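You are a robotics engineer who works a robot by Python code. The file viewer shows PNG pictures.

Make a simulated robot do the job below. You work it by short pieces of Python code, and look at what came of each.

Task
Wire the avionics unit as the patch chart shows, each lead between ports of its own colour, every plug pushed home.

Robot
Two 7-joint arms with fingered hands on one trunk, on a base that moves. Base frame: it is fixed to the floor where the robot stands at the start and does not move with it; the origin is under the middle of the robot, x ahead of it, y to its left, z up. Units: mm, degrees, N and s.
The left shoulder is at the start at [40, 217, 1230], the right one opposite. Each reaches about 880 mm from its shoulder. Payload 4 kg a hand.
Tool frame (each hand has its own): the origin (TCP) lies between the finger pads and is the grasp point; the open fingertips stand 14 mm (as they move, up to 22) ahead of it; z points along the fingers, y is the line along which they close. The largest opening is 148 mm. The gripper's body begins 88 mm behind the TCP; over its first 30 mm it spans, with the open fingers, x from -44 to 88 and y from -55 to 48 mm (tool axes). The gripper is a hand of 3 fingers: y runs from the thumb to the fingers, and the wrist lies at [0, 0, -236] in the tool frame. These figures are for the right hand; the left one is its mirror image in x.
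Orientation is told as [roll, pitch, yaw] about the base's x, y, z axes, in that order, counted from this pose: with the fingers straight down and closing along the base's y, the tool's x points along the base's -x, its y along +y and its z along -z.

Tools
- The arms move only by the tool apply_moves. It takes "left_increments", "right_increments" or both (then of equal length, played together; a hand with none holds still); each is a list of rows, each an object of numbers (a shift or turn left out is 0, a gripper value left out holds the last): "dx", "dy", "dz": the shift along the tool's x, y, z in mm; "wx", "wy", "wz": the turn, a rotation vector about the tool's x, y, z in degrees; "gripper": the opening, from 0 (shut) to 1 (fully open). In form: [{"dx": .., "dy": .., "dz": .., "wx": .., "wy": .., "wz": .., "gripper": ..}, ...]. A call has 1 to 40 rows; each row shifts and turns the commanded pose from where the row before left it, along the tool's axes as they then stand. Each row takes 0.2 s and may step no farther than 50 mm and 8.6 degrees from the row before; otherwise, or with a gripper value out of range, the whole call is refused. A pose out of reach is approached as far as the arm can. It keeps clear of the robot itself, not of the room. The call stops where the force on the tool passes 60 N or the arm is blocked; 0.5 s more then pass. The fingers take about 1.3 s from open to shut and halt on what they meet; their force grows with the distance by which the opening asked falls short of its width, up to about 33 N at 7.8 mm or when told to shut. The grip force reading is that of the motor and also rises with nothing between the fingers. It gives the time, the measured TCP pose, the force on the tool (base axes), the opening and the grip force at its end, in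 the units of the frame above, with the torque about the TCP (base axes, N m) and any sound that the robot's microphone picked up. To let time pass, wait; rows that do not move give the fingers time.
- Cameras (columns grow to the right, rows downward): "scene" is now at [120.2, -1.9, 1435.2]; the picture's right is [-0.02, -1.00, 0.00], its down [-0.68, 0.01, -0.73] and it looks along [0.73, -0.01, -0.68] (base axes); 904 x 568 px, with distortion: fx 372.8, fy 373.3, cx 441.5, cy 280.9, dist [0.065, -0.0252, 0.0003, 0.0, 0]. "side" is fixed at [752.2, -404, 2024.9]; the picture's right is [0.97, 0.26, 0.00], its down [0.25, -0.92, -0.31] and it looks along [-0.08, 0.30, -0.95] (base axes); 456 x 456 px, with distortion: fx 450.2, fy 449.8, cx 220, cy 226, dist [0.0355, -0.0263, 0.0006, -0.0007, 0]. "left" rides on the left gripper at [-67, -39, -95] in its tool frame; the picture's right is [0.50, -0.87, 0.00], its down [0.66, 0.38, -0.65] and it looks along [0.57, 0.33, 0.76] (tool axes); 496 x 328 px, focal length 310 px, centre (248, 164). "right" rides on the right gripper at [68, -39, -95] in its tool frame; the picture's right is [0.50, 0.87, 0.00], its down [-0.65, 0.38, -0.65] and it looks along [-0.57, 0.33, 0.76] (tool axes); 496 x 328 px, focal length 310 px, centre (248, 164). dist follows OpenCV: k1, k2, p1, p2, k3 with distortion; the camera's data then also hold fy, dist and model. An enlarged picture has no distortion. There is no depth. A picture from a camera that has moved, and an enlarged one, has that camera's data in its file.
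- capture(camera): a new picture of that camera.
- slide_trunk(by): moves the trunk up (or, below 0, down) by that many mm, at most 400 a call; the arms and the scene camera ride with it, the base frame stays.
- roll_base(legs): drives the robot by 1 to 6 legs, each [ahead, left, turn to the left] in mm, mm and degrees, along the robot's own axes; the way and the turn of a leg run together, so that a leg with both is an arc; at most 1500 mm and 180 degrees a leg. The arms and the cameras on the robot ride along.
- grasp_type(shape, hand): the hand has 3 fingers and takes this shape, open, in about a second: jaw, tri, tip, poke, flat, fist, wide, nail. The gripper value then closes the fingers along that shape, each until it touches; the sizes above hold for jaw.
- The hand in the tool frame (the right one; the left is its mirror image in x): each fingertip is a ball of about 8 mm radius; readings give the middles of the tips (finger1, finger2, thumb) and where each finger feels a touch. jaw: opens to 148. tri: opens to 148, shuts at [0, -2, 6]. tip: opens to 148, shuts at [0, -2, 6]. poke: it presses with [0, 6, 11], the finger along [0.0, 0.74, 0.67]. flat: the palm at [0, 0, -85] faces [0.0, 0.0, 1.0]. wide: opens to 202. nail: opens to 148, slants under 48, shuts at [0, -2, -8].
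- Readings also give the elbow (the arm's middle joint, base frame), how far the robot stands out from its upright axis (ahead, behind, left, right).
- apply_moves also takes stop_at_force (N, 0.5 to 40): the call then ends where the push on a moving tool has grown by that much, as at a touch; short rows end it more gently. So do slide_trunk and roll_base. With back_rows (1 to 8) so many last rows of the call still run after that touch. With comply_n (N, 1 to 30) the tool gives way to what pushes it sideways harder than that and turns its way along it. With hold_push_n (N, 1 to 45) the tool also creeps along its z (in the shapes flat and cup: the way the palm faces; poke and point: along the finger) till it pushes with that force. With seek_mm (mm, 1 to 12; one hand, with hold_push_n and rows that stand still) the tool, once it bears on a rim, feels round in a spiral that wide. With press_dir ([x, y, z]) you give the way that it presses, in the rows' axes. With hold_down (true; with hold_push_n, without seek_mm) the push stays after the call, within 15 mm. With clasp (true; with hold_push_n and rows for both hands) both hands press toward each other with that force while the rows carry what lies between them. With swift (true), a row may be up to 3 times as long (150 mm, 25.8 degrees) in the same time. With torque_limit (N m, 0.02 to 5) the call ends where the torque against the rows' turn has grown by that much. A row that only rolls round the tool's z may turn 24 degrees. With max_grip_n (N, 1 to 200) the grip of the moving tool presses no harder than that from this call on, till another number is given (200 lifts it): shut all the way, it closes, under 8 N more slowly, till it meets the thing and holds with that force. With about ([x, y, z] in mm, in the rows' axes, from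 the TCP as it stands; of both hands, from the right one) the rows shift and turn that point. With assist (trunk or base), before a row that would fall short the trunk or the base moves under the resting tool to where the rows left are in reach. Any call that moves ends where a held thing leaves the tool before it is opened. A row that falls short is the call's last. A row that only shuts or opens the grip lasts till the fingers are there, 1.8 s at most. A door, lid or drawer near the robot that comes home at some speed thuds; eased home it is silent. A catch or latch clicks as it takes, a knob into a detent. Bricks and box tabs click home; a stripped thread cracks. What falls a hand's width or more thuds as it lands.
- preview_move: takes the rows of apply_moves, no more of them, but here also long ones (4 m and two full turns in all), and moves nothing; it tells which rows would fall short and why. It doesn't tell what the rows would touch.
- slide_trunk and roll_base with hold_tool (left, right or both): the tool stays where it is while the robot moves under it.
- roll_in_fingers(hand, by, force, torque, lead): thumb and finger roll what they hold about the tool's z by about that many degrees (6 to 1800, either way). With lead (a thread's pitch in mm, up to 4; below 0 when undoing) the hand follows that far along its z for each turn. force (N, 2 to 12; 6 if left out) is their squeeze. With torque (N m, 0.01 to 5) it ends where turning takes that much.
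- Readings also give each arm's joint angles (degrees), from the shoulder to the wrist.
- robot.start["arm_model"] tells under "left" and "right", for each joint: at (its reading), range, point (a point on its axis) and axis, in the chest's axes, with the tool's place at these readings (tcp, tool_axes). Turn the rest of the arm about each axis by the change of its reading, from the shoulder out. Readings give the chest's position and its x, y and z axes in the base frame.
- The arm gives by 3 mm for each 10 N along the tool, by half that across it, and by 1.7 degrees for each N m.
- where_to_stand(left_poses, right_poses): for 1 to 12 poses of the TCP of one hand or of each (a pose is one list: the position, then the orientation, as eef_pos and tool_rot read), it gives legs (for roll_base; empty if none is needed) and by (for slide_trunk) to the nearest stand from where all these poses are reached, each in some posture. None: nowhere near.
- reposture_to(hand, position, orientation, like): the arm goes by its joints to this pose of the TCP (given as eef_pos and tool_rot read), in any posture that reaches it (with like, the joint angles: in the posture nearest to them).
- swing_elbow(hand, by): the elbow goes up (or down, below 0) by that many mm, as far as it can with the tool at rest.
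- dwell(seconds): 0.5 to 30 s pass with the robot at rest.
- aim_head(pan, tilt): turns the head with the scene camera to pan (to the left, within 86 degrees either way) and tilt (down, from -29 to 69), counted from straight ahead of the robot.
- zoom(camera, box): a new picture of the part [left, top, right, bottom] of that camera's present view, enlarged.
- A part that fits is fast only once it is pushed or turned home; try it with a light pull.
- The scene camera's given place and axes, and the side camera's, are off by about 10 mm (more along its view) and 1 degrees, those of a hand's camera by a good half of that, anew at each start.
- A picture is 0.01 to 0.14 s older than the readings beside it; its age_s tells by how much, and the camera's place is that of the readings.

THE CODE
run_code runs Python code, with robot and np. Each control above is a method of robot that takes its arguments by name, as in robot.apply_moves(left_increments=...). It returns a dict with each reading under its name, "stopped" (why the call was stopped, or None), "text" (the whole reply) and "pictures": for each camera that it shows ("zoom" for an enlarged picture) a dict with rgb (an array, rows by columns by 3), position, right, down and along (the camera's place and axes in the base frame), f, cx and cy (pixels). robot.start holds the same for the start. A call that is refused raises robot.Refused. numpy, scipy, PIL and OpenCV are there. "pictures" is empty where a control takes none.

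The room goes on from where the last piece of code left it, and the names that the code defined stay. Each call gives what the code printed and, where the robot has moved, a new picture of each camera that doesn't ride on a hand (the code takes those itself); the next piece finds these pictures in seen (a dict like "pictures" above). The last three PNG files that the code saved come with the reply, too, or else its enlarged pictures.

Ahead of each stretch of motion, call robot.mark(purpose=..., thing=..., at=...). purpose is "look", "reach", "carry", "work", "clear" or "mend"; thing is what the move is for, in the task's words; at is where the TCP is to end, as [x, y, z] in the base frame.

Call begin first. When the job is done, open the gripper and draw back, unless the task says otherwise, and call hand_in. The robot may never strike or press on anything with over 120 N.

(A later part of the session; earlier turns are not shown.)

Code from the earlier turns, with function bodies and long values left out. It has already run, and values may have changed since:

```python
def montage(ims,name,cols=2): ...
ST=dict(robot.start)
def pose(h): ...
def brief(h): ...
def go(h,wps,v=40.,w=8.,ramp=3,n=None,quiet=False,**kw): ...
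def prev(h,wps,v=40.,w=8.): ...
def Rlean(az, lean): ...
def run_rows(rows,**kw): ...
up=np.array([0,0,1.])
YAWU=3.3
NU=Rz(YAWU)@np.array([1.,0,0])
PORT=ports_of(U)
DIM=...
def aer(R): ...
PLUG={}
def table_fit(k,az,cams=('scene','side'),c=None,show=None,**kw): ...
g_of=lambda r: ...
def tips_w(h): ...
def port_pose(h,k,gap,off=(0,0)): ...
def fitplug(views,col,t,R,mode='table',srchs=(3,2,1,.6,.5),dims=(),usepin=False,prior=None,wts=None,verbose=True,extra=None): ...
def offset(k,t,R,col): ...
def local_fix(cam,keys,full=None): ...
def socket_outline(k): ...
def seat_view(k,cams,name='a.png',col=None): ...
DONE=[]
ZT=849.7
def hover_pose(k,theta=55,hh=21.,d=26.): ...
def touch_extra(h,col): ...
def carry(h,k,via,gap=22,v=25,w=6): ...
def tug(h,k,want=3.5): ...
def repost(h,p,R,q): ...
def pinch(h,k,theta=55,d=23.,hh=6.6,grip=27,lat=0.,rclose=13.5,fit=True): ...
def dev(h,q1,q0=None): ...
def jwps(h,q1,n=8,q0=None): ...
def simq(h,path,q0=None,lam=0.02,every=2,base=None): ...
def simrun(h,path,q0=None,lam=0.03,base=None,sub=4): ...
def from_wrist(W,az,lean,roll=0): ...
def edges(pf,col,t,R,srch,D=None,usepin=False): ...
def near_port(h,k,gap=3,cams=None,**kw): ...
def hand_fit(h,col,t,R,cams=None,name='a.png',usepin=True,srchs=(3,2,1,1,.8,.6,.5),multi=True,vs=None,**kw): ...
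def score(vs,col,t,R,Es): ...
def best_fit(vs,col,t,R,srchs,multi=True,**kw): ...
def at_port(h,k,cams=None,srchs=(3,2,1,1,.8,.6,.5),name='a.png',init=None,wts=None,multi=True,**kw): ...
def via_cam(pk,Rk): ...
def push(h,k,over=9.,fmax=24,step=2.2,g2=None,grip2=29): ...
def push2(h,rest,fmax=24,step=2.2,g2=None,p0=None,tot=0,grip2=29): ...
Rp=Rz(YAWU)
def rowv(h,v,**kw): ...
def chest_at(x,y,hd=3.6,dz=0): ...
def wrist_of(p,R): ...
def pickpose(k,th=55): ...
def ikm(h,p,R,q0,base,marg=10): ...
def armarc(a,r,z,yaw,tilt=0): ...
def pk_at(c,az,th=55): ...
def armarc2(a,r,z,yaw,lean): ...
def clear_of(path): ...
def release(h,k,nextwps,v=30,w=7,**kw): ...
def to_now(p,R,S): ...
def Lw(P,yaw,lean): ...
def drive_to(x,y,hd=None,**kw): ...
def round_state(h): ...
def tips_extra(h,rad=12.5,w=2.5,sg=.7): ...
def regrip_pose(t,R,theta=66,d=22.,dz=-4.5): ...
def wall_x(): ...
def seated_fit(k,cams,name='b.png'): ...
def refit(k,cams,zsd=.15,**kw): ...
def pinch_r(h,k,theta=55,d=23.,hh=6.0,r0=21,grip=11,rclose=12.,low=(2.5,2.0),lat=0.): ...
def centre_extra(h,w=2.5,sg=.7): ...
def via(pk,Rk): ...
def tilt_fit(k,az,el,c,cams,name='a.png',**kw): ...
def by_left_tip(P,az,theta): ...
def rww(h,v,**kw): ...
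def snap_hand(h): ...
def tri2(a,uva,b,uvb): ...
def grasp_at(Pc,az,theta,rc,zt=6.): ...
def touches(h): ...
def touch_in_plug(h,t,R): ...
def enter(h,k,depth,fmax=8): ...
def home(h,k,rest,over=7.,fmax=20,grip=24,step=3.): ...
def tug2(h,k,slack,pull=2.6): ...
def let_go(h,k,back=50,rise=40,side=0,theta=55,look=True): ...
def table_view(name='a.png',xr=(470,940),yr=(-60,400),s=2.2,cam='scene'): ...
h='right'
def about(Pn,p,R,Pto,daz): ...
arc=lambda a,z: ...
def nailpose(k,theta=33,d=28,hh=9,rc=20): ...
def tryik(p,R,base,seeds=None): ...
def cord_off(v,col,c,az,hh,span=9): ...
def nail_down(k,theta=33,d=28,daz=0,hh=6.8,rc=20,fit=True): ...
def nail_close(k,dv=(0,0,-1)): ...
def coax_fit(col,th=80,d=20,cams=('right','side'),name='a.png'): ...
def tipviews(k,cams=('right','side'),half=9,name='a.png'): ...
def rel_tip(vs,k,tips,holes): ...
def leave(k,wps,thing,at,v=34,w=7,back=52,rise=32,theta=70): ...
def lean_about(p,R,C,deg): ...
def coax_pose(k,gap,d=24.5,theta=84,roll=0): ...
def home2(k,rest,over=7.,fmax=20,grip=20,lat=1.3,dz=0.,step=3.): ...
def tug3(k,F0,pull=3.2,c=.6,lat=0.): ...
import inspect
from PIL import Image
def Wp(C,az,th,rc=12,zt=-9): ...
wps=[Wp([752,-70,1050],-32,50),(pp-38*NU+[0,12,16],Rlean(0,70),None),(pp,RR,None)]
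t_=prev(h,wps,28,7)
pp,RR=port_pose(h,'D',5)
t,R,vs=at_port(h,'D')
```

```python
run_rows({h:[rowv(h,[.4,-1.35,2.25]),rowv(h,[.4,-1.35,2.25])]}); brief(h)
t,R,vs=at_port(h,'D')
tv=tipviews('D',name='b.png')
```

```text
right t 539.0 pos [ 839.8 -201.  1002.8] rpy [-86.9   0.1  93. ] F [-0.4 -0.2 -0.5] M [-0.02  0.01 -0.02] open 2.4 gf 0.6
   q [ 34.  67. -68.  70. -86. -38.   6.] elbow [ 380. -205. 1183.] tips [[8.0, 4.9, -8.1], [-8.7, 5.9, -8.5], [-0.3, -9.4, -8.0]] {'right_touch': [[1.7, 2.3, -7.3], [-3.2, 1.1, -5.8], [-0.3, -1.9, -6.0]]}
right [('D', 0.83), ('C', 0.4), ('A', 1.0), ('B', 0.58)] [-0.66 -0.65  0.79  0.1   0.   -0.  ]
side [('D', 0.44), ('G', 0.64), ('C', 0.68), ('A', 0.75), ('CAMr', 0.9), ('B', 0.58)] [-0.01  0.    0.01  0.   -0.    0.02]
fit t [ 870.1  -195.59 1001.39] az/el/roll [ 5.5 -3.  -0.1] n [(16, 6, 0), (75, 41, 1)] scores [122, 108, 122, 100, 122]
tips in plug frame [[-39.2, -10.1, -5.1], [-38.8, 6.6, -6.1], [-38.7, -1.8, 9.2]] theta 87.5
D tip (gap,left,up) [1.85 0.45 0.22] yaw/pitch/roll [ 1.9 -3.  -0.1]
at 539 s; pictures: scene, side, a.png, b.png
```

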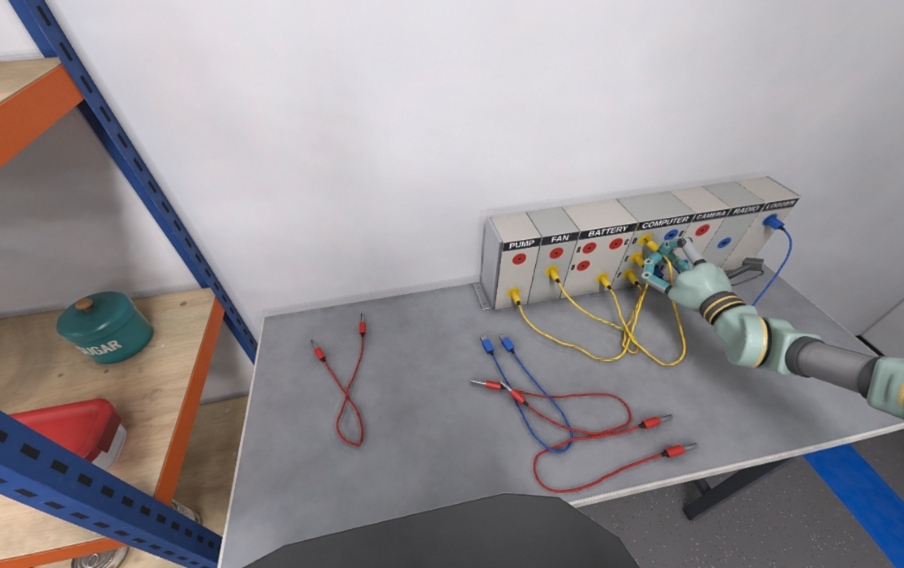

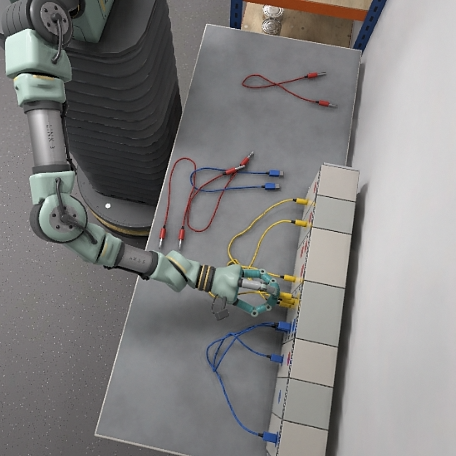

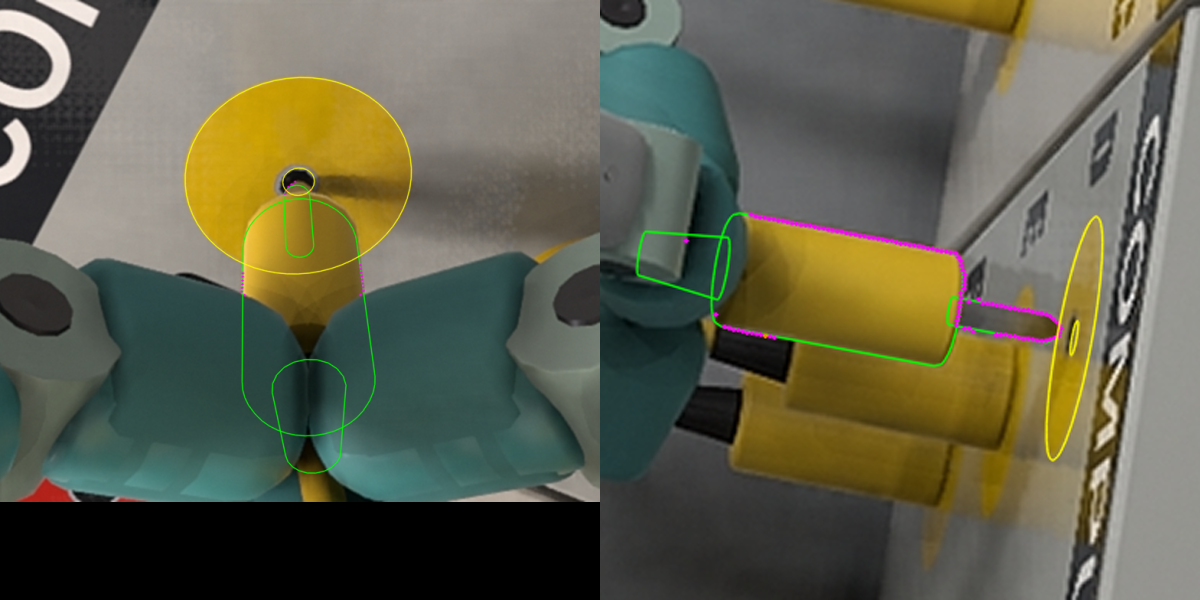

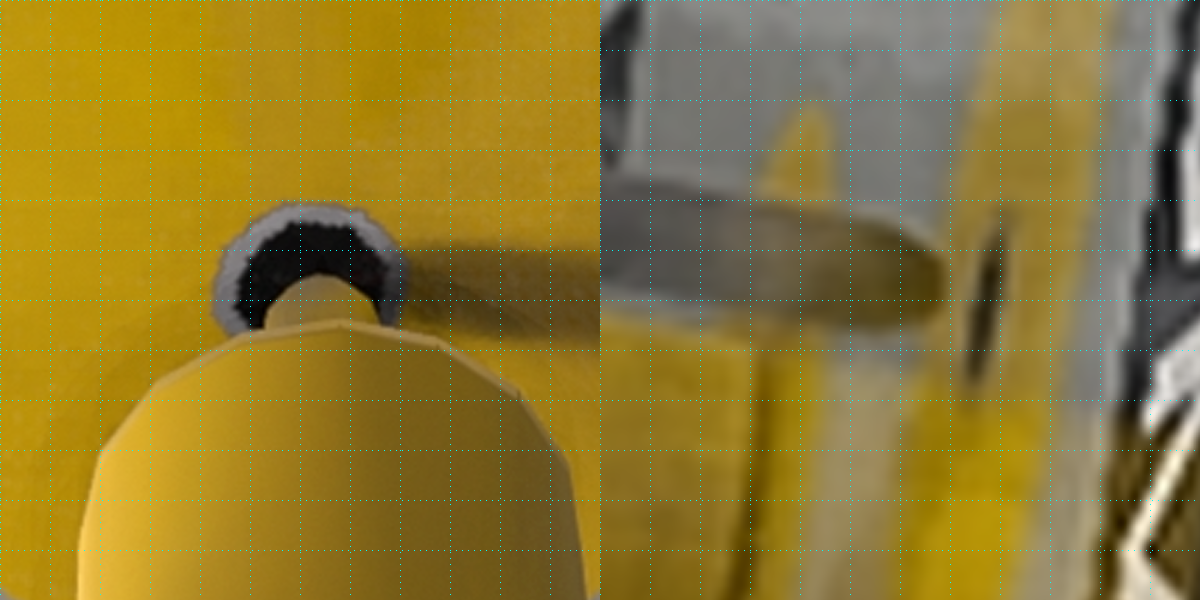

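```python
ok=enter(h,'D',7); print(ok); brief(h)
t,R,vs=at_port(h,'D',cams=('side',h),multi=False) if False else (None,None,None)
t,R,vs=seated_fit('D',('side',),name=None)
v=vs[0]; montage([np.asarray(v['rgb'])],'a.png',1)
```

```text
D tip (gap,left,up) [1.85 0.45 0.22] yaw/pitch/roll [ 1.9 -3.  -0.1]
entered: adv [6.2 0.1 1.7] of 8.9 F [-3.3 -0.8 -0.2]
True
right t 540.3 pos [ 846.  -200.5 1004.5] rpy [-86.9   0.1  93. ] F [-3.2 -1.  -0.2] M [0.02 0.03 0.04] open 2.7 gf 0.4
   q [ 35.  66. -68.  69. -87. -37.   7.] elbow [ 384. -200. 1178.] tips [[8.3, 5.0, -9.0], [-8.7, 5.9, -8.5], [-0.3, -9.4, -8.0]] {'right_touch': [[1.9, 1.8, -6.8], [-2.9, 2.3, -6.8], [-0.5, -2.2, -6.8]]}
D front of the body off the face by 1.2
at 540 s; pictures: scene, side, a.png
```

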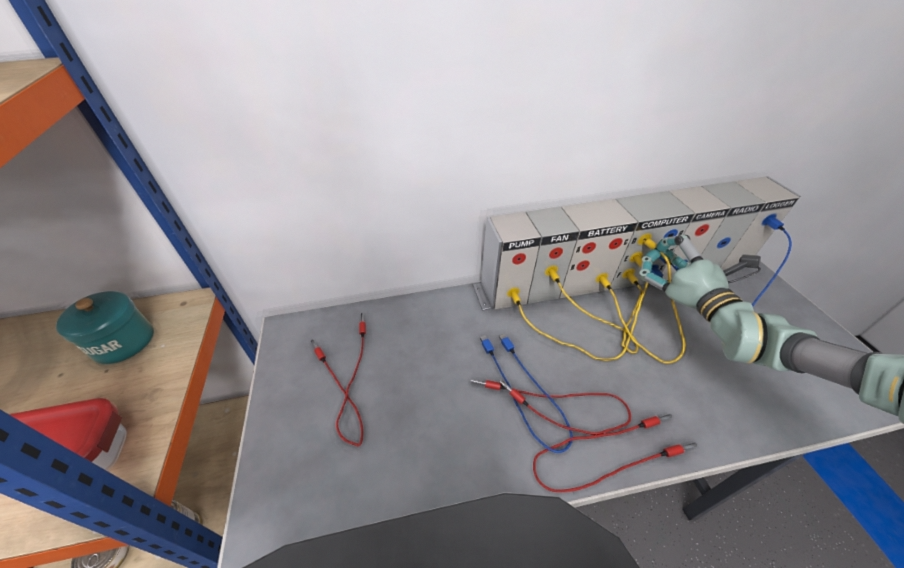

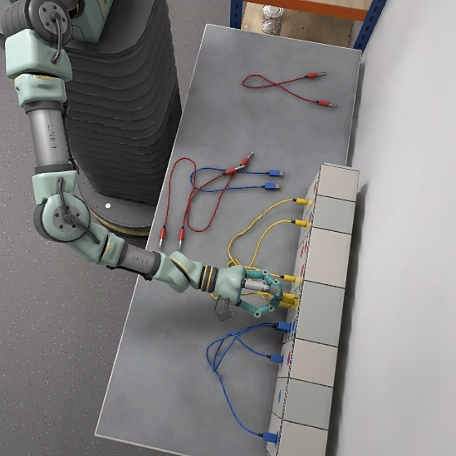

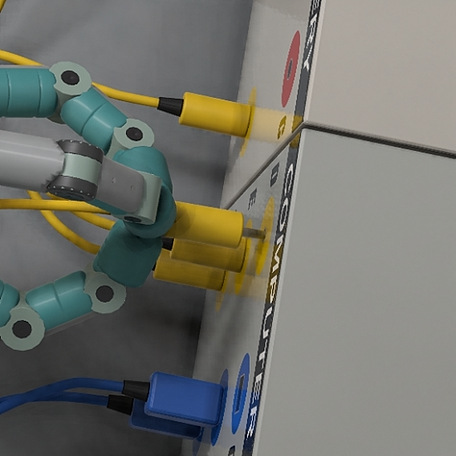

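```python
t,R,vs=at_port(h,'D')
tv=tipviews('D',half=14,name='b.png')
```

```text
right [('D', 0.75), ('G', 0.53), ('C', 0.57), ('A', 1.0), ('B', 0.6)] [-2.55 -0.66 -0.33  0.   -0.04 -0.03]
side [('D', 0.4), ('G', 0.65), ('C', 0.67), ('A', 0.69), ('CAMr', 0.89), ('B', 0.57)] [-0.01  0.    0.01  0.   -0.    0.02]
fit t [ 875.74 -195.37 1000.8 ] az/el/roll [ 6.  -2.2 -0.1] n [(0, 9, 1), (59, 39, 1)] scores [91, 95, 86, 92, 93]
tips in plug frame [[-39.7, -9.8, -2.3], [-38.4, 7.2, -3.2], [-38.0, -1.3, 12.1]] theta 86.8
D tip (gap,left,up) [-3.79  0.42 -0.17] yaw/pitch/roll [ 2.4 -2.2 -0.1]
at 540 s; pictures: a.png, b.png
```

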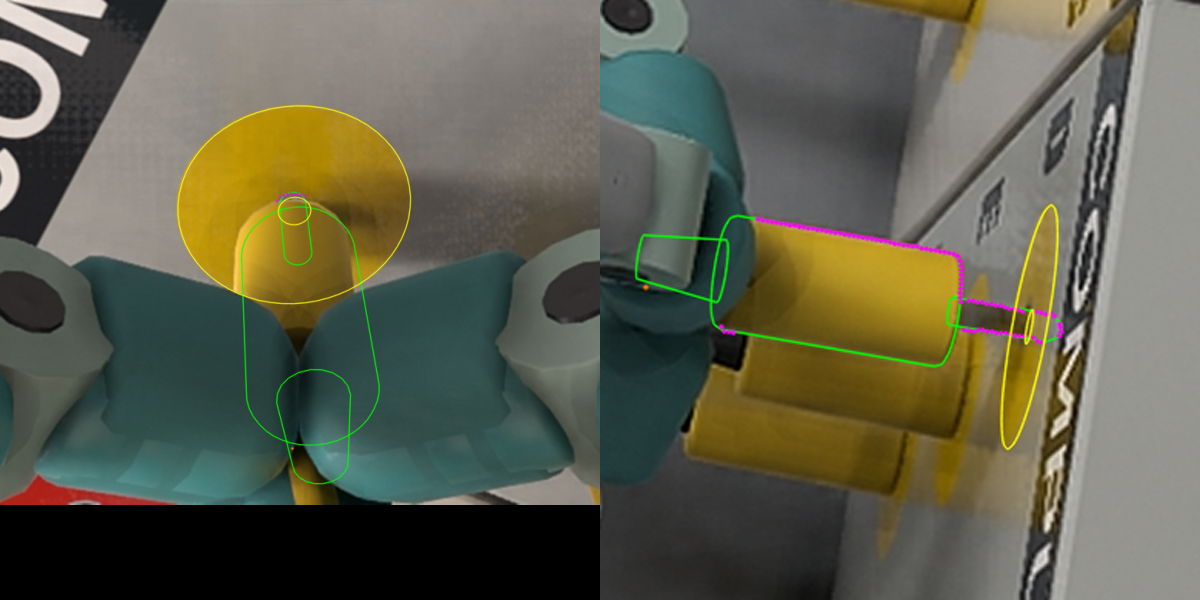

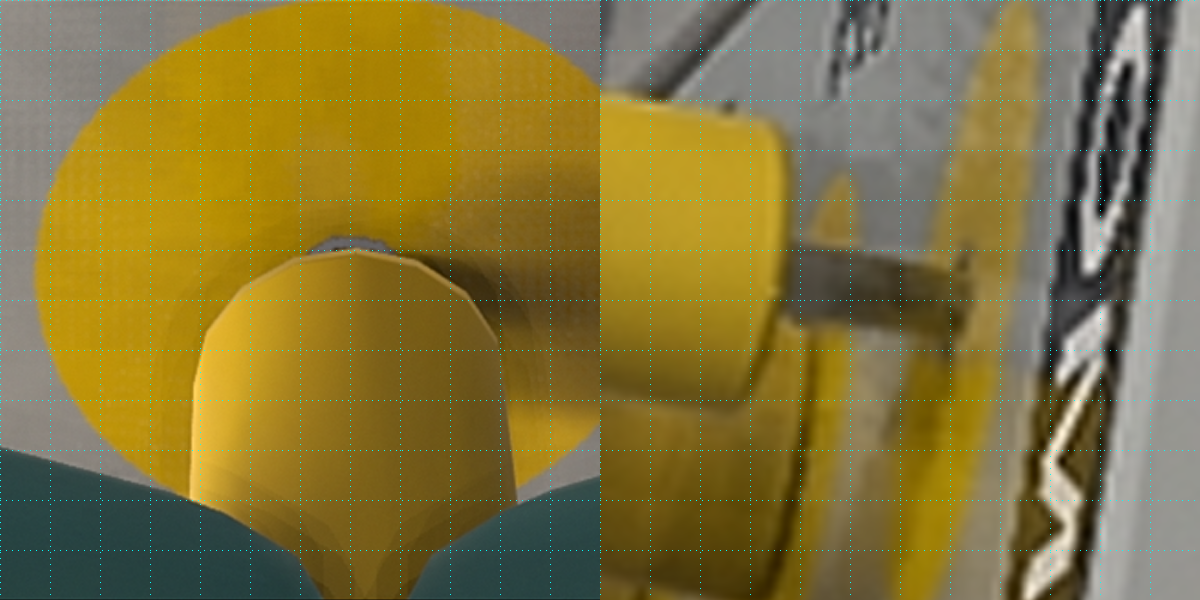

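```python
p,Rt=pose(h); c=np.mean([c for c in ST[h+'_touch']],0); o=Rp.T@(p+Rt@c-PORT['D']); print(o.round(2))
oo=Rp.T@(tips_w(h).mean(0)-PORT['D']); print(oo.round(2))
run_rows({h:[rowv(h,[0,.8,-1.6]),rowv(h,[1,.8,-1.6]),rowv(h,[1.5,0,0],gripper=0.) if 'gripper' in inspect.signature(rowv).parameters or True else None,dict(dx=0.)]},max_grip_n=12); brief(h)
t,R,vs=at_port(h,'D')
```

```text
[-46.61  -2.77   3.78]
[-48.31  -3.02   4.01]
right t 541.3 pos [ 849.2 -197.7 1001. ] rpy [-86.9   0.   93. ] F [-3.2 -0.4  0.8] M [0.02 0.   0.  ] open 1.9 gf 12.0
   q [ 35.  65. -68.  68. -88. -37.   7.] elbow [ 386. -200. 1177.] tips [[7.8, 4.1, -9.4], [-7.7, 5.3, -8.0], [-0.1, -8.1, -7.8]] {'right_touch': [[2.3, 2.3, -4.4], [-2.9, 1.6, -3.5], [-0.4, -2.9, -2.3]]}
right [('D', 0.78), ('C', 0.56), ('A', 1.0), ('B', 0.62)] [-1.58 -0.7   0.28  0.07 -0.01  0.  ]
side [('D', 0.43), ('G', 0.65), ('C', 0.68), ('A', 0.71), ('CAMr', 0.89), ('B', 0.56)] [-0.01  0.    0.01  0.   -0.    0.02]
fit t [ 878.99 -193.52  993.48] az/el/roll [2.9 7.7 0.2] n [(5, 9, 0), (50, 48, 2)] scores [79, 86, 67, 90, 80]
tips in plug frame [[-38.7, -10.5, 9.2], [-37.6, 5.0, 7.7], [-34.8, -2.5, 20.9]] theta 79.2
D tip (gap,left,up) [-7.05  1.32 -5.16] yaw/pitch/roll [-0.8  7.7  0.2]
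at 541 s; pictures: scene, side, a.png
```

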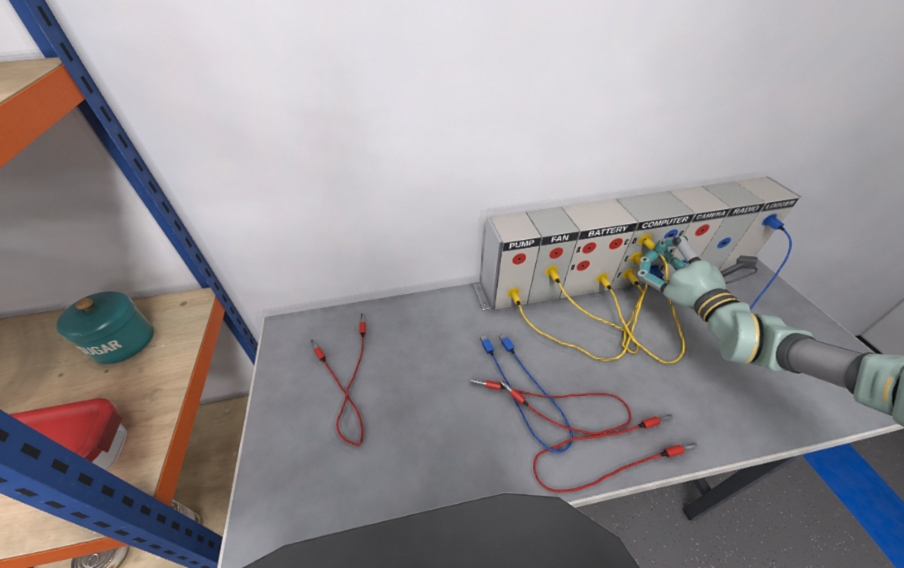

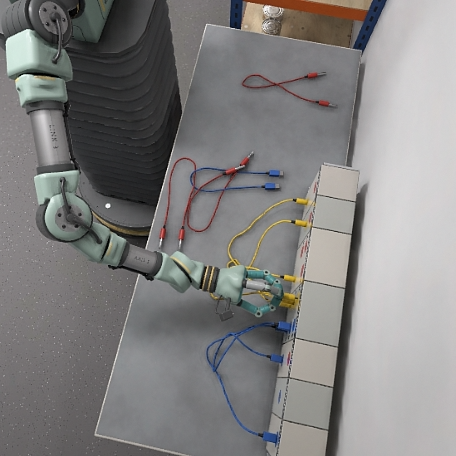

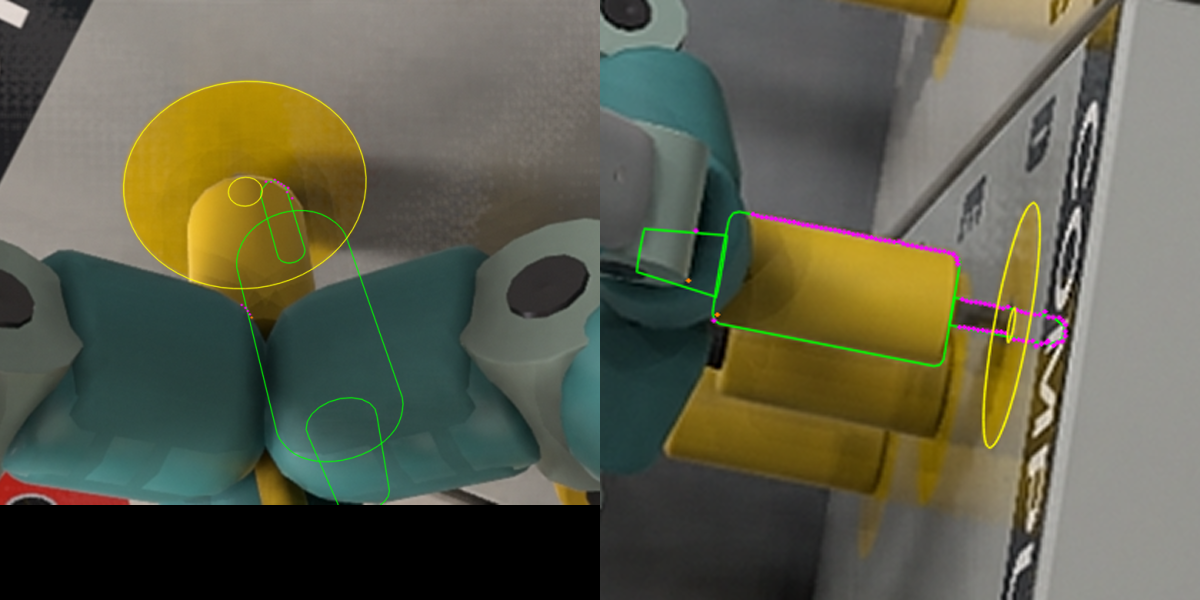

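```python
oo=Rp.T@(tips_w(h).mean(0)-PORT['D']); print(oo.round(2))
ok,F=home2('D',7.3,grip=14,lat=1.8); print(ok)
oo=Rp.T@(tips_w(h).mean(0)-PORT['D']); print(oo.round(2))
if ok:
    tug3('D',F[0],lat=1.8)
t,R,vs=seated_fit('D',('side',),name='a.png')
```

```text
[-44.83  -0.66   0.57]
STOP: None ['heard: snap']
pushed: adv [ 6.9  1.3 -0.4] of 7.3 F [-14.7  -0.3  -0.2] tips [[7.8, 4.1, -9.4], [-8.5, 5.0, -9.8], [-0.3, -7.7, -8.6]] gf 14.3
True
[-38.8    0.96   0.2 ]
pull: moved [-0.6 -0.5  0.1] F [ 0.9  0.  -0.1]
D front of the body off the face by 0.5
at 545 s; pictures: scene, side, a.png
```

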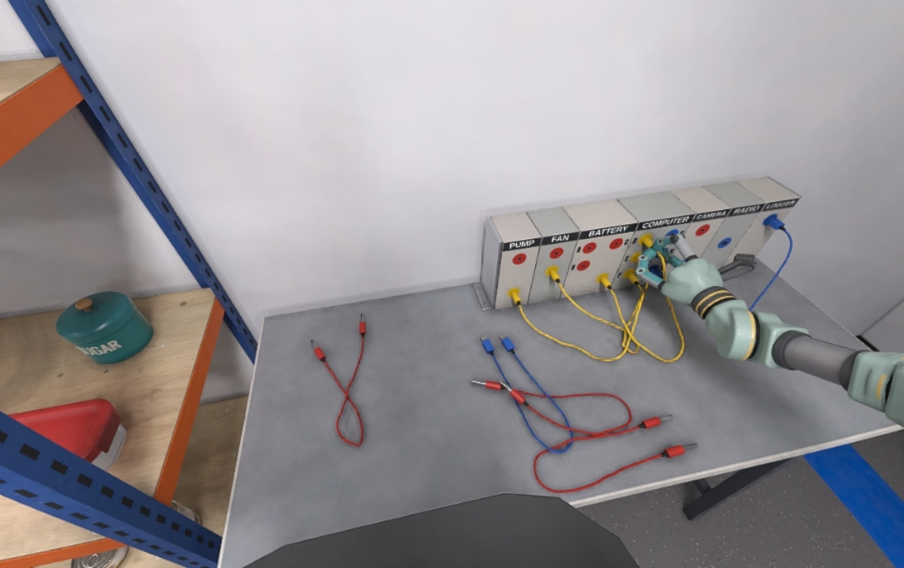

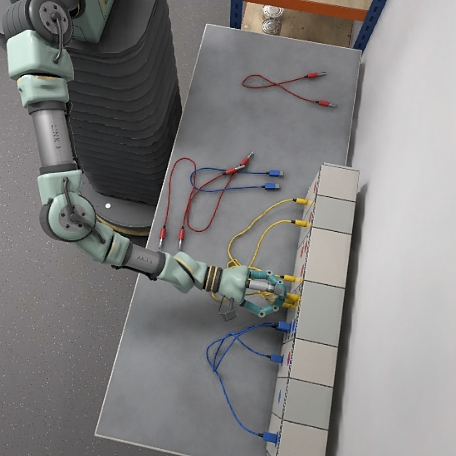

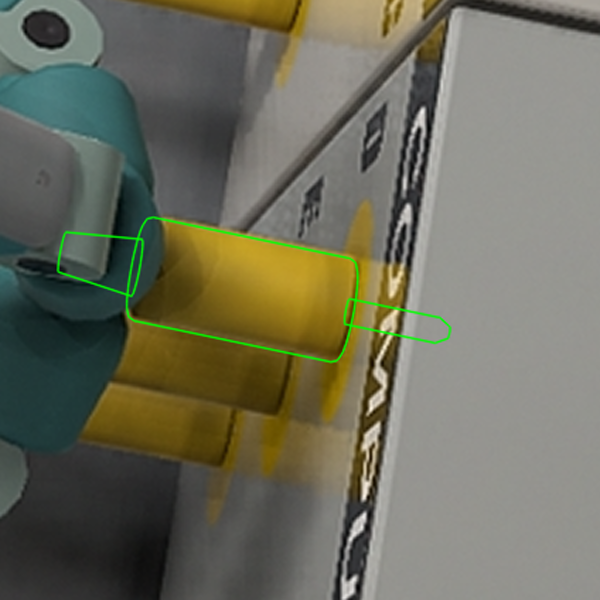

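```python
DONE.append('D'); print(DIM['r'])
ims=table_fit('R1b',2,('side','scene'),c=[852,425.5,ZT+7],usepin=True)+table_fit('R1a',26,('side','scene'),c=[794,509,ZT+7],usepin=True)
montage(ims,'a.png',4); print(PLUG['R1b'][0],aer(PLUG['R1b'][1]),PLUG['R1a'][0],aer(PLUG['R1a'][1]))
```

```text
{'L': 28.2, 'W': 13.8, 'r': 1.0, 'PL': 29.2, 'PW': 6.25, 'R1': 3.85, 'R2': 2.7, 'RL': 10.0, 'C': 2.0, 'CK': 1.5}
fit t [868.22 425.56 856.44] az/el/roll [1.37 0.   0.  ] n [(100, 81, 12), (128, 63, 40)] rms 0.35 sd [0.15 0.06 0.15 0.01 0.01 0.14] {}
fit t [811.86 517.91 856.79] az/el/roll [27.95  0.   -0.  ] n [(77, 67, 23), (92, 48, 31)] rms 0.28 sd [0.17 0.04 0.12 0.01 0.01 0.13] {}
[868.222 425.559 856.438] [1.371 0.    0.   ] [811.86  517.905 856.787] [27.954  0.    -0.   ]
at 545 s; pictures: none, as the robot has not moved
```

```python
gp,gR=nailpose('R1b',d=27.); hov=gp+[0,0,34]
wps=[(np.array([770,-60,1070.]),Rlean(3,55),g_of(27)),(np.array([775,200,1040.]),Rlean(2,40),None),(hov+[-12,-40,40],gR,None),(hov,gR,None)]
p,R=pose(h); print(hov.round(1))
t_=prev(h,[(p-52*NU+32*up,Rlean(3,70),None)]+wps,34,7)
if 'every row is in reach' in t_:
    run_rows({h:[rowv(h,[-.9,0,0]),rowv(h,[-.9,0,0]),dict(dx=0.),dict(dx=0.)]}); print('pull',(Rp.T@np.array(ST[h+'_mean force'])).round(1))
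    leave('D',wps,'red plug for PUMP',hov,v=38)
    seated_fit('D',('side',),name='b.png')
    montage(refit('R1b',(h,),usepin=True,zsd=.05),'a.png',1)
```

```text
[854.  425.2 891.4]
26 rows: every row is in reach
right fingertips at the last pose, as now bent (base frame): [[846.0, 416.0, 897.0], [845.0, 432.0, 897.0], [856.0, 424.0, 904.0]]
pull [ 5.   0.2 -1.1]
right t 553.5 pos [855.1 427.3 891.9] rpy [-33.1  -0.1  91.2] F [ 0.6 -0.4  0.1] M [0.   0.03 0.  ] open 36.4 gf 0.1
   q [ 68.  -5. -98.  55.  62. -73. -81.] elbow [ 592.  191. 1179.] tips [[23.3, 14.3, -7.8], [-23.6, 12.9, -7.7], [-0.1, -27.1, -8.2]] {}
D front of the body off the face by -0.1
fit t [868.38 426.08 856.72] az/el/roll [ 1.09  0.   -0.  ] n [(136, 97, 0)] rms 0.49 sd [0.05 0.04 0.05 0.01 0.01 0.09] {}
at 554 s; pictures: scene, side, b.png, a.png
```

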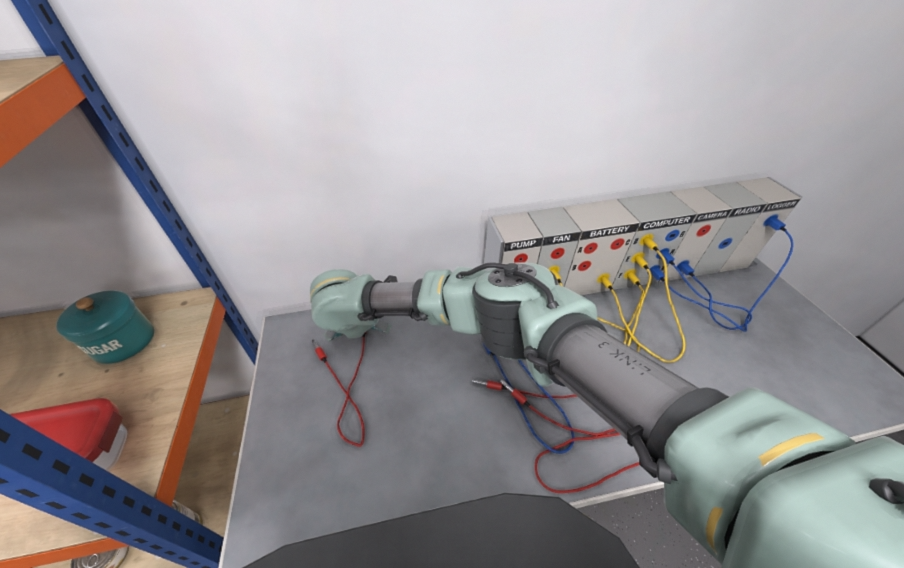

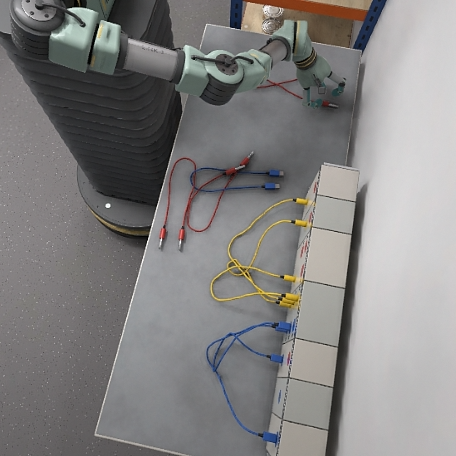

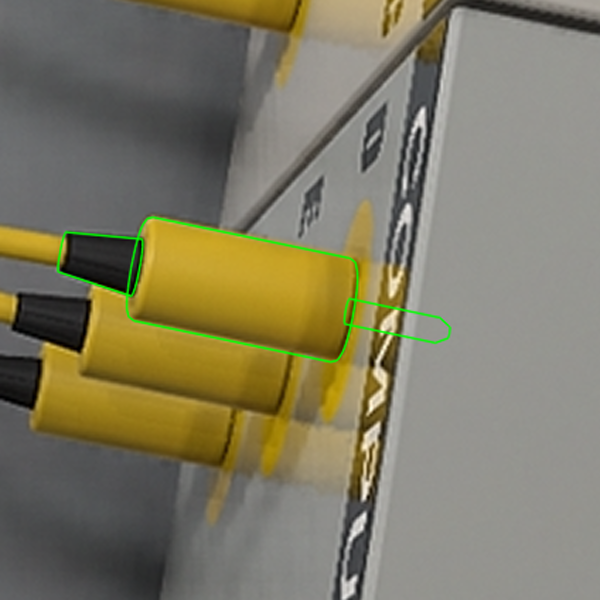

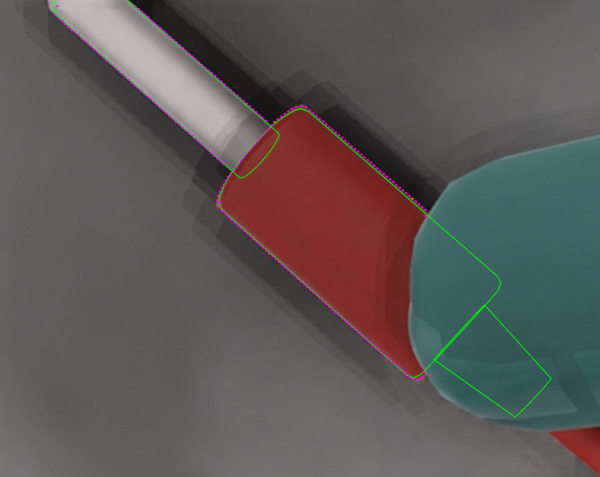

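```python
nail_down('R1b',d=27.,fit=False,hh=7.2)
r=robot.capture(camera='right'); im=Image.fromarray(r['pictures']['right']['rgb']); im.resize((992,656),Image.LANCZOS).save('a.png')
```

```text
right t 555.9 pos [852.6 423.6 857.5] rpy [-33.    0.1  91.3] F [0.1 0.2 6.2] M [-0.02  0.15  0.  ] open 23.1 gf 0.0
   q [ 65.  -7. -99.  47.  58. -67. -85.] elbow [ 577.  206. 1164.] tips [[16.6, 9.1, -8.3], [-16.0, 8.8, -8.8], [-0.4, -19.3, -7.8]] {'right_touch': [[34.7, 25.5, -7.9], [-35.1, 23.9, -8.3], None]}
  tip [16.6, 9.1, -8.3] h 9.8 touch offset ([18.1, 16.4, 0.4], 'h', np.float64(0.6))
  tip [-16.0, 8.8, -8.8] h 10.4 touch offset ([-19.1, 15.1, 0.5], 'h', np.float64(1.7))
  tip [-0.4, -19.3, -7.8] h 24.9 touch offset None
tips in plug frame [[-27.9, -18.8, 2.8], [-28.1, 13.8, 3.3], [-3.9, -1.7, 17.8]]
at 556 s; pictures: scene, side, a.png
```

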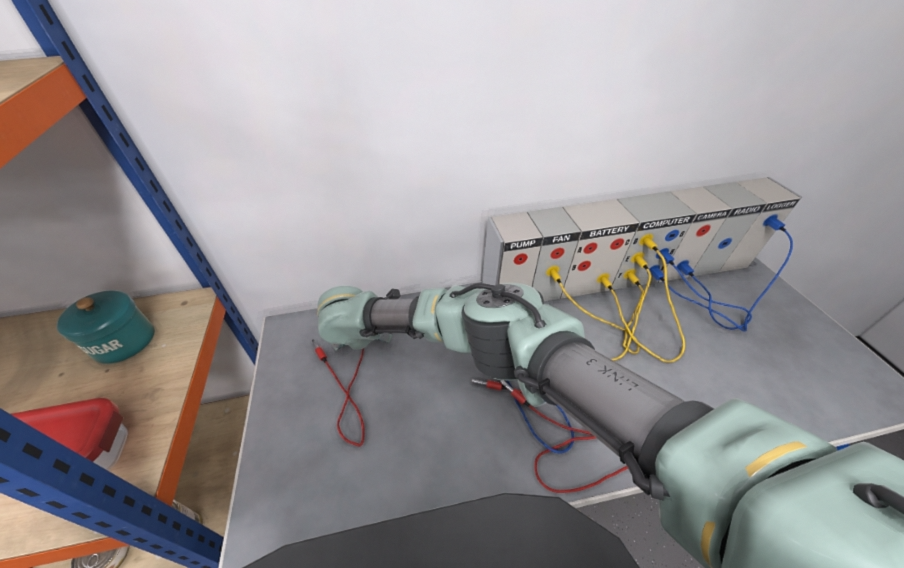

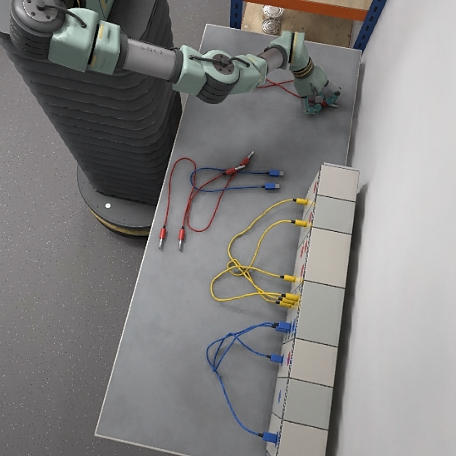

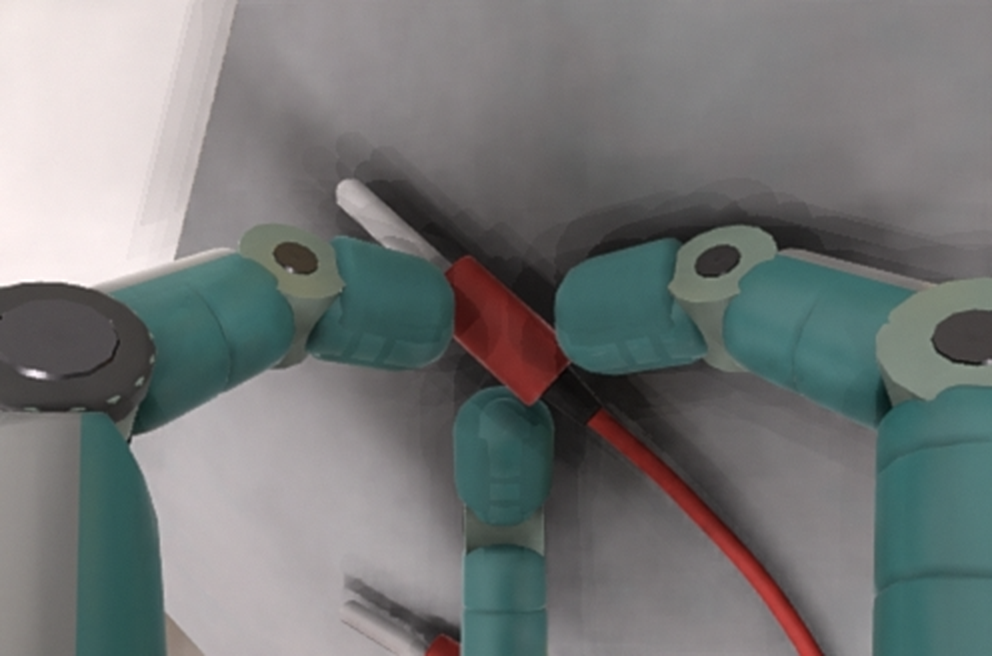

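```python
refit('R1b',(h,),usepin=True,zsd=.05); t,R=PLUG['R1b']; tp=(tips_w(h)-t)@R; print(tp.round(1))
dv=R@np.array([-26.3-tp[:2,0].mean(),-tp[:2,1].mean(),0]); print(dv.round(1))
nail_close('R1b',dv=tuple(dv))
r=robot.capture(camera='right'); im=Image.fromarray(r['pictures']['right']['rgb']); im.resize((992,656),Image.LANCZOS).save('a.png')
```

```text
fit t [867.32 425.81 856.71] az/el/roll [ 0.32 -0.    0.  ] n [(116, 67, 1)] rms 0.58 sd [0.08 0.04 0.05 0.01 0.01 0.11] {}
[[-26.6 -18.9   2.8]
 [-27.2  13.7   3.3]
 [ -2.8  -1.5  17.8]]
[0.6 2.6 0. ]
right t 557.3 pos [853.9 427.5 855.5] rpy [-33.2   0.1  91.2] F [-1.4 -0.8  2.9] M [-0.03 -0.01 -0.02] open 15.7 gf 15.7
   q [ 65.  -8. -99.  46.  58. -66. -85.] elbow [ 576.  207. 1162.] tips [[12.2, 4.2, -10.0], [-12.7, 5.0, -9.8], [0.7, -8.7, -14.4]] {'right_touch': [[7.7, 7.5, -3.0], [-5.4, 5.7, -2.8], [0.4, -2.8, -8.2]]}
  tip [12.2, 4.2, -10.0] h 11.9 touch offset ([-4.5, 3.3, 7.0], 'h', np.float64(4.2))
  tip [-12.7, 5.0, -9.8] h 11.2 touch offset ([7.3, 0.7, 7.0], 'h', np.float64(5.0))
  tip [0.7, -8.7, -14.4] h 22.6 touch offset ([-0.3, 5.9, 6.2], 'h', np.float64(14.2))
touch in plug frame [[-21.2, -6.1, -2.8], [-19.8, 7.1, -2.0], [-15.6, 1.3, 7.2]]
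at 557 s; pictures: scene, side, a.png
```

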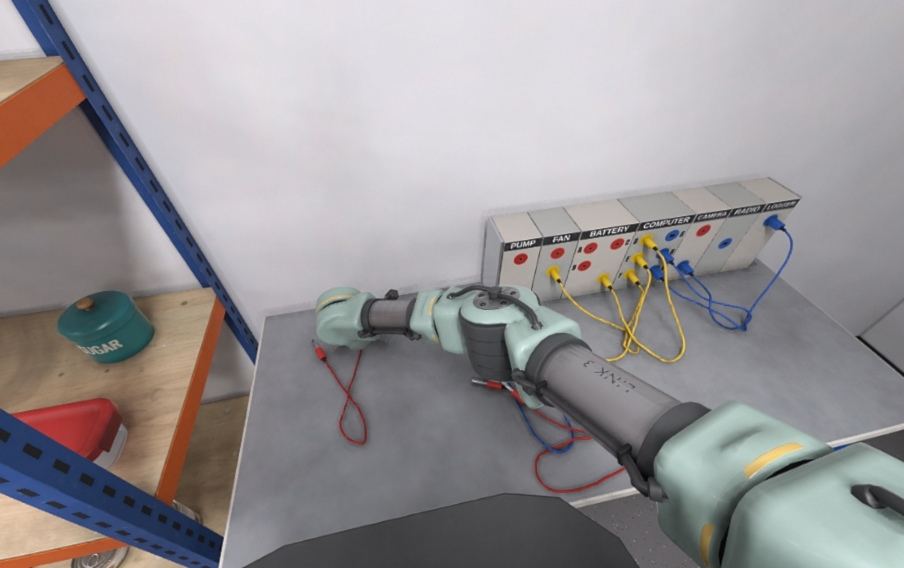

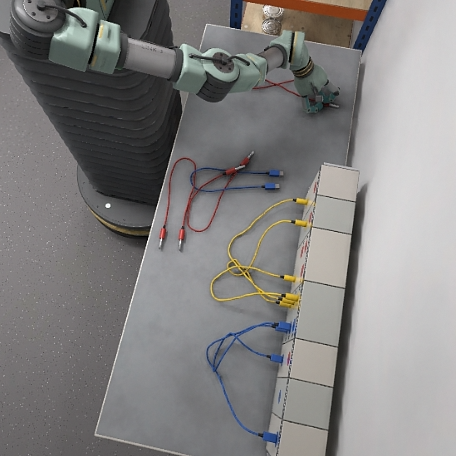

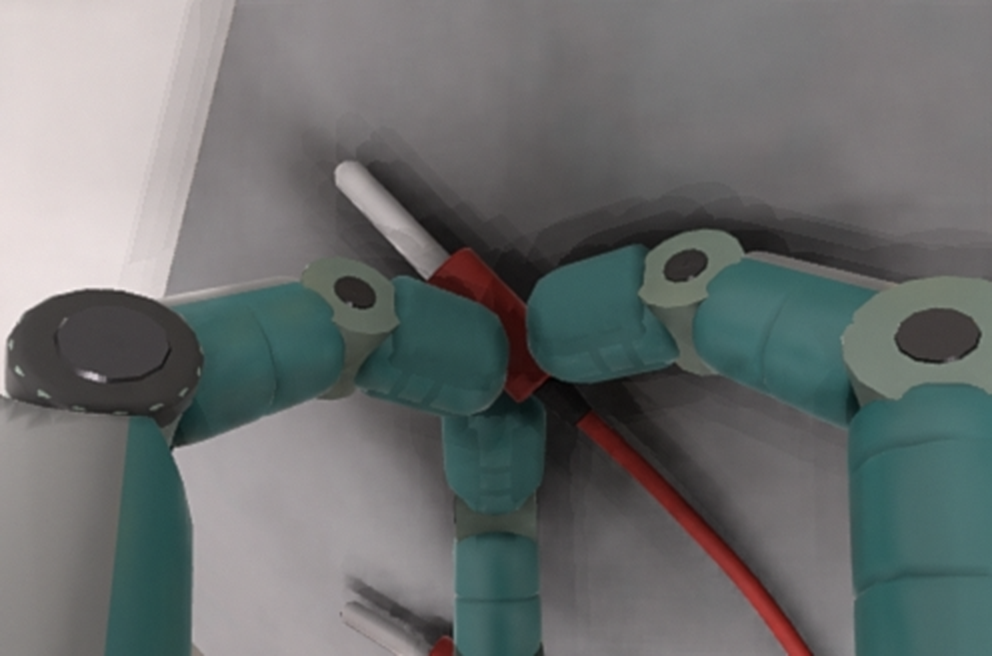

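```python
robot.mark(purpose='carry',thing='red plug to PUMP',at=[808,80,1000])
p,Rt=pose(h)
wps=[Wp([846,420,878],1,40),Wp([820,365,925],2,58),Wp([795,270,980],3,68)]
t_=prev(h,wps,24,6)
if 'every row is in reach' in t_:
    go(h,wps,v=24,w=6,ramp=4,max_grip_n=14); touches(h)
    t,R=coax_fit('r',th=72,d=22,cams=('right','side'))
```

```text
12 rows: every row is in reach
right fingertips at the last pose, as now bent (base frame): [[796.0, 256.0, 980.0], [794.0, 282.0, 980.0], [796.0, 269.0, 995.0]]
right t 560.6 pos [804.3 270.5 981.3] rpy [-67.8   0.   92.9] F [ 0.  -0.6 -0.4] M [0.02 0.01 0.01] open 13.7 gf 13.7
   q [  65.   26. -106.  108.   22. -101.  -43.] elbow [ 570.   -3. 1167.] tips [[12.2, 4.2, -10.0], [-13.0, 4.0, -9.3], [0.8, -9.8, -11.2]] {'right_touch': [[6.3, 6.6, -3.9], [-7.6, 5.1, -3.7], [0.9, -4.8, -3.7]]}
  tip [12.2, 4.2, -10.0] h 131.5 touch offset ([-5.9, 2.4, 6.1], 'h', np.float64(127.0))
  tip [-13.0, 4.0, -9.3] h 131.4 touch offset ([5.4, 1.1, 5.6], 'h', np.float64(128.3))
  tip [0.8, -9.8, -11.2] h 144.9 touch offset ([0.1, 5.0, 7.5], 'h', np.float64(137.4))
fit t [821.55 269.33 985.15] az/el/roll [-0.4 13.   0.3] n [(76, 79, 17), (3, 45, 2)] scores [164, 159, 163, 164, 161]
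tips in plug frame [[-27.6, -11.8, 2.3], [-28.3, 13.4, 2.3], [-21.1, -0.1, 14.6]] theta 54.7
axis in tool [ 0.056 -0.575  0.816] front in tool [  2.  -10.   14.4]
at 561 s; pictures: scene, side, a.png
```

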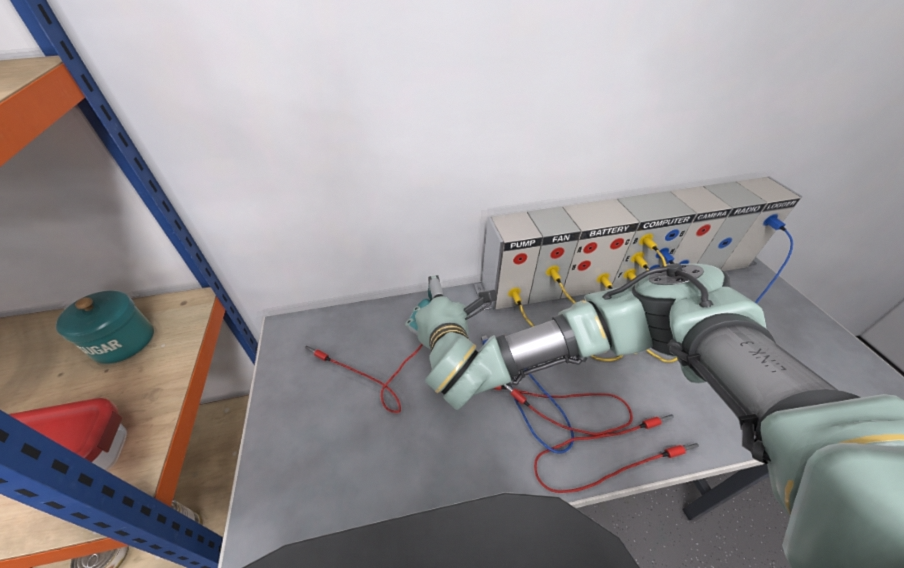

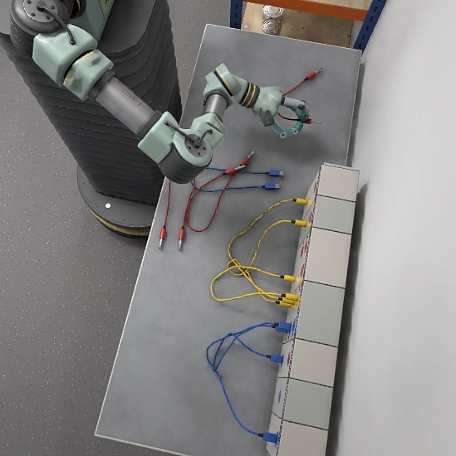

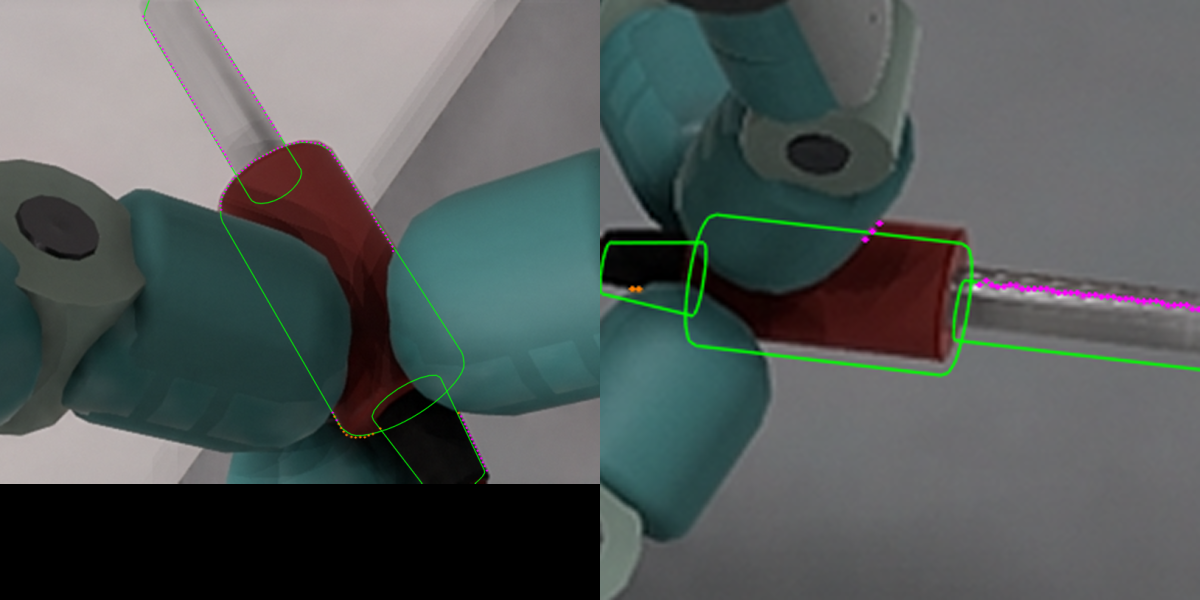

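```python
pp,RR=port_pose(h,'PUMPr',14)
C=pp+RR@np.array([0,0,-4.]); RR2=Rlean(YAWU+2,61); pp2=C-RR2@np.array([0,0,-4.])
wps=[(pp2+[-12,60,0],Rlean(YAWU+1,64),None),(pp2,RR2,None)]
t_=prev(h,wps,26,6)
if 'every row is in reach' in t_:
    go(h,wps,v=26,w=6,ramp=4); touches(h)
    t,R,vs=at_port(h,'PUMPr',srchs=(5,4,3,2,1,1,.8,.6,.5))
```

```text
11 rows: every row is in reach
right fingertips at the last pose, as now bent (base frame): [[799.0, 65.0, 1001.0], [797.0, 91.0, 1002.0], [804.0, 78.0, 1015.0]]
right t 563.6 pos [ 808.5   80.3 1001.5] rpy [-61.2  -0.1  95.5] F [ 0.1 -0.5  0.3] M [ 0.03 -0.02  0.02] open 14.3 gf 13.6
   q [  79.   55. -117.  115.   12.  -66.  -55.] elbow [ 500. -159. 1261.] tips [[12.5, 5.3, -10.9], [-13.0, 4.0, -9.3], [0.3, -11.1, -12.0]] {'right_touch': [[5.1, 6.0, -5.2], [-7.4, 4.0, -4.0], [-0.5, -4.9, -5.5]]}
  tip [12.5, 5.3, -10.9] h 152.4 touch offset ([-7.4, 0.7, 5.7], 'h', np.float64(149.0))
  tip [-13.0, 4.0, -9.3] h 152.8 touch offset ([5.6, 0.0, 5.3], 'h', np.float64(150.2))
  tip [0.3, -11.1, -12.0] h 167.3 touch offset ([-0.8, 6.2, 6.5], 'h', np.float64(158.7))
right [('PUMPr', 0.89)] [-0.55  0.14 -0.01 -0.01 -0.03 -0.01]
side [('FANr', 0.58), ('A', 0.79), ('B', 0.78), ('C', 0.78), ('G', 0.64)] [ 0.    0.01 -0.    0.   -0.    0.01]
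fit t [ 826.1    76.2  1003.78] az/el/roll [-7.7  4.3  0.9] n [(80, 107, 12), (56, 93, 19)] scores [305, 302, 305, 305, 306]
tips in plug frame [[-27.0, -13.2, 0.5], [-30.8, 12.1, 0.8], [-21.9, 0.5, 14.9]] theta 54.5
PUMPr tip (gap,left,up) [13.43 -9.42  5.52] yaw/pitch/roll [-11.3   4.3   0.9]
at 564 s; pictures: scene, side, a.png
```

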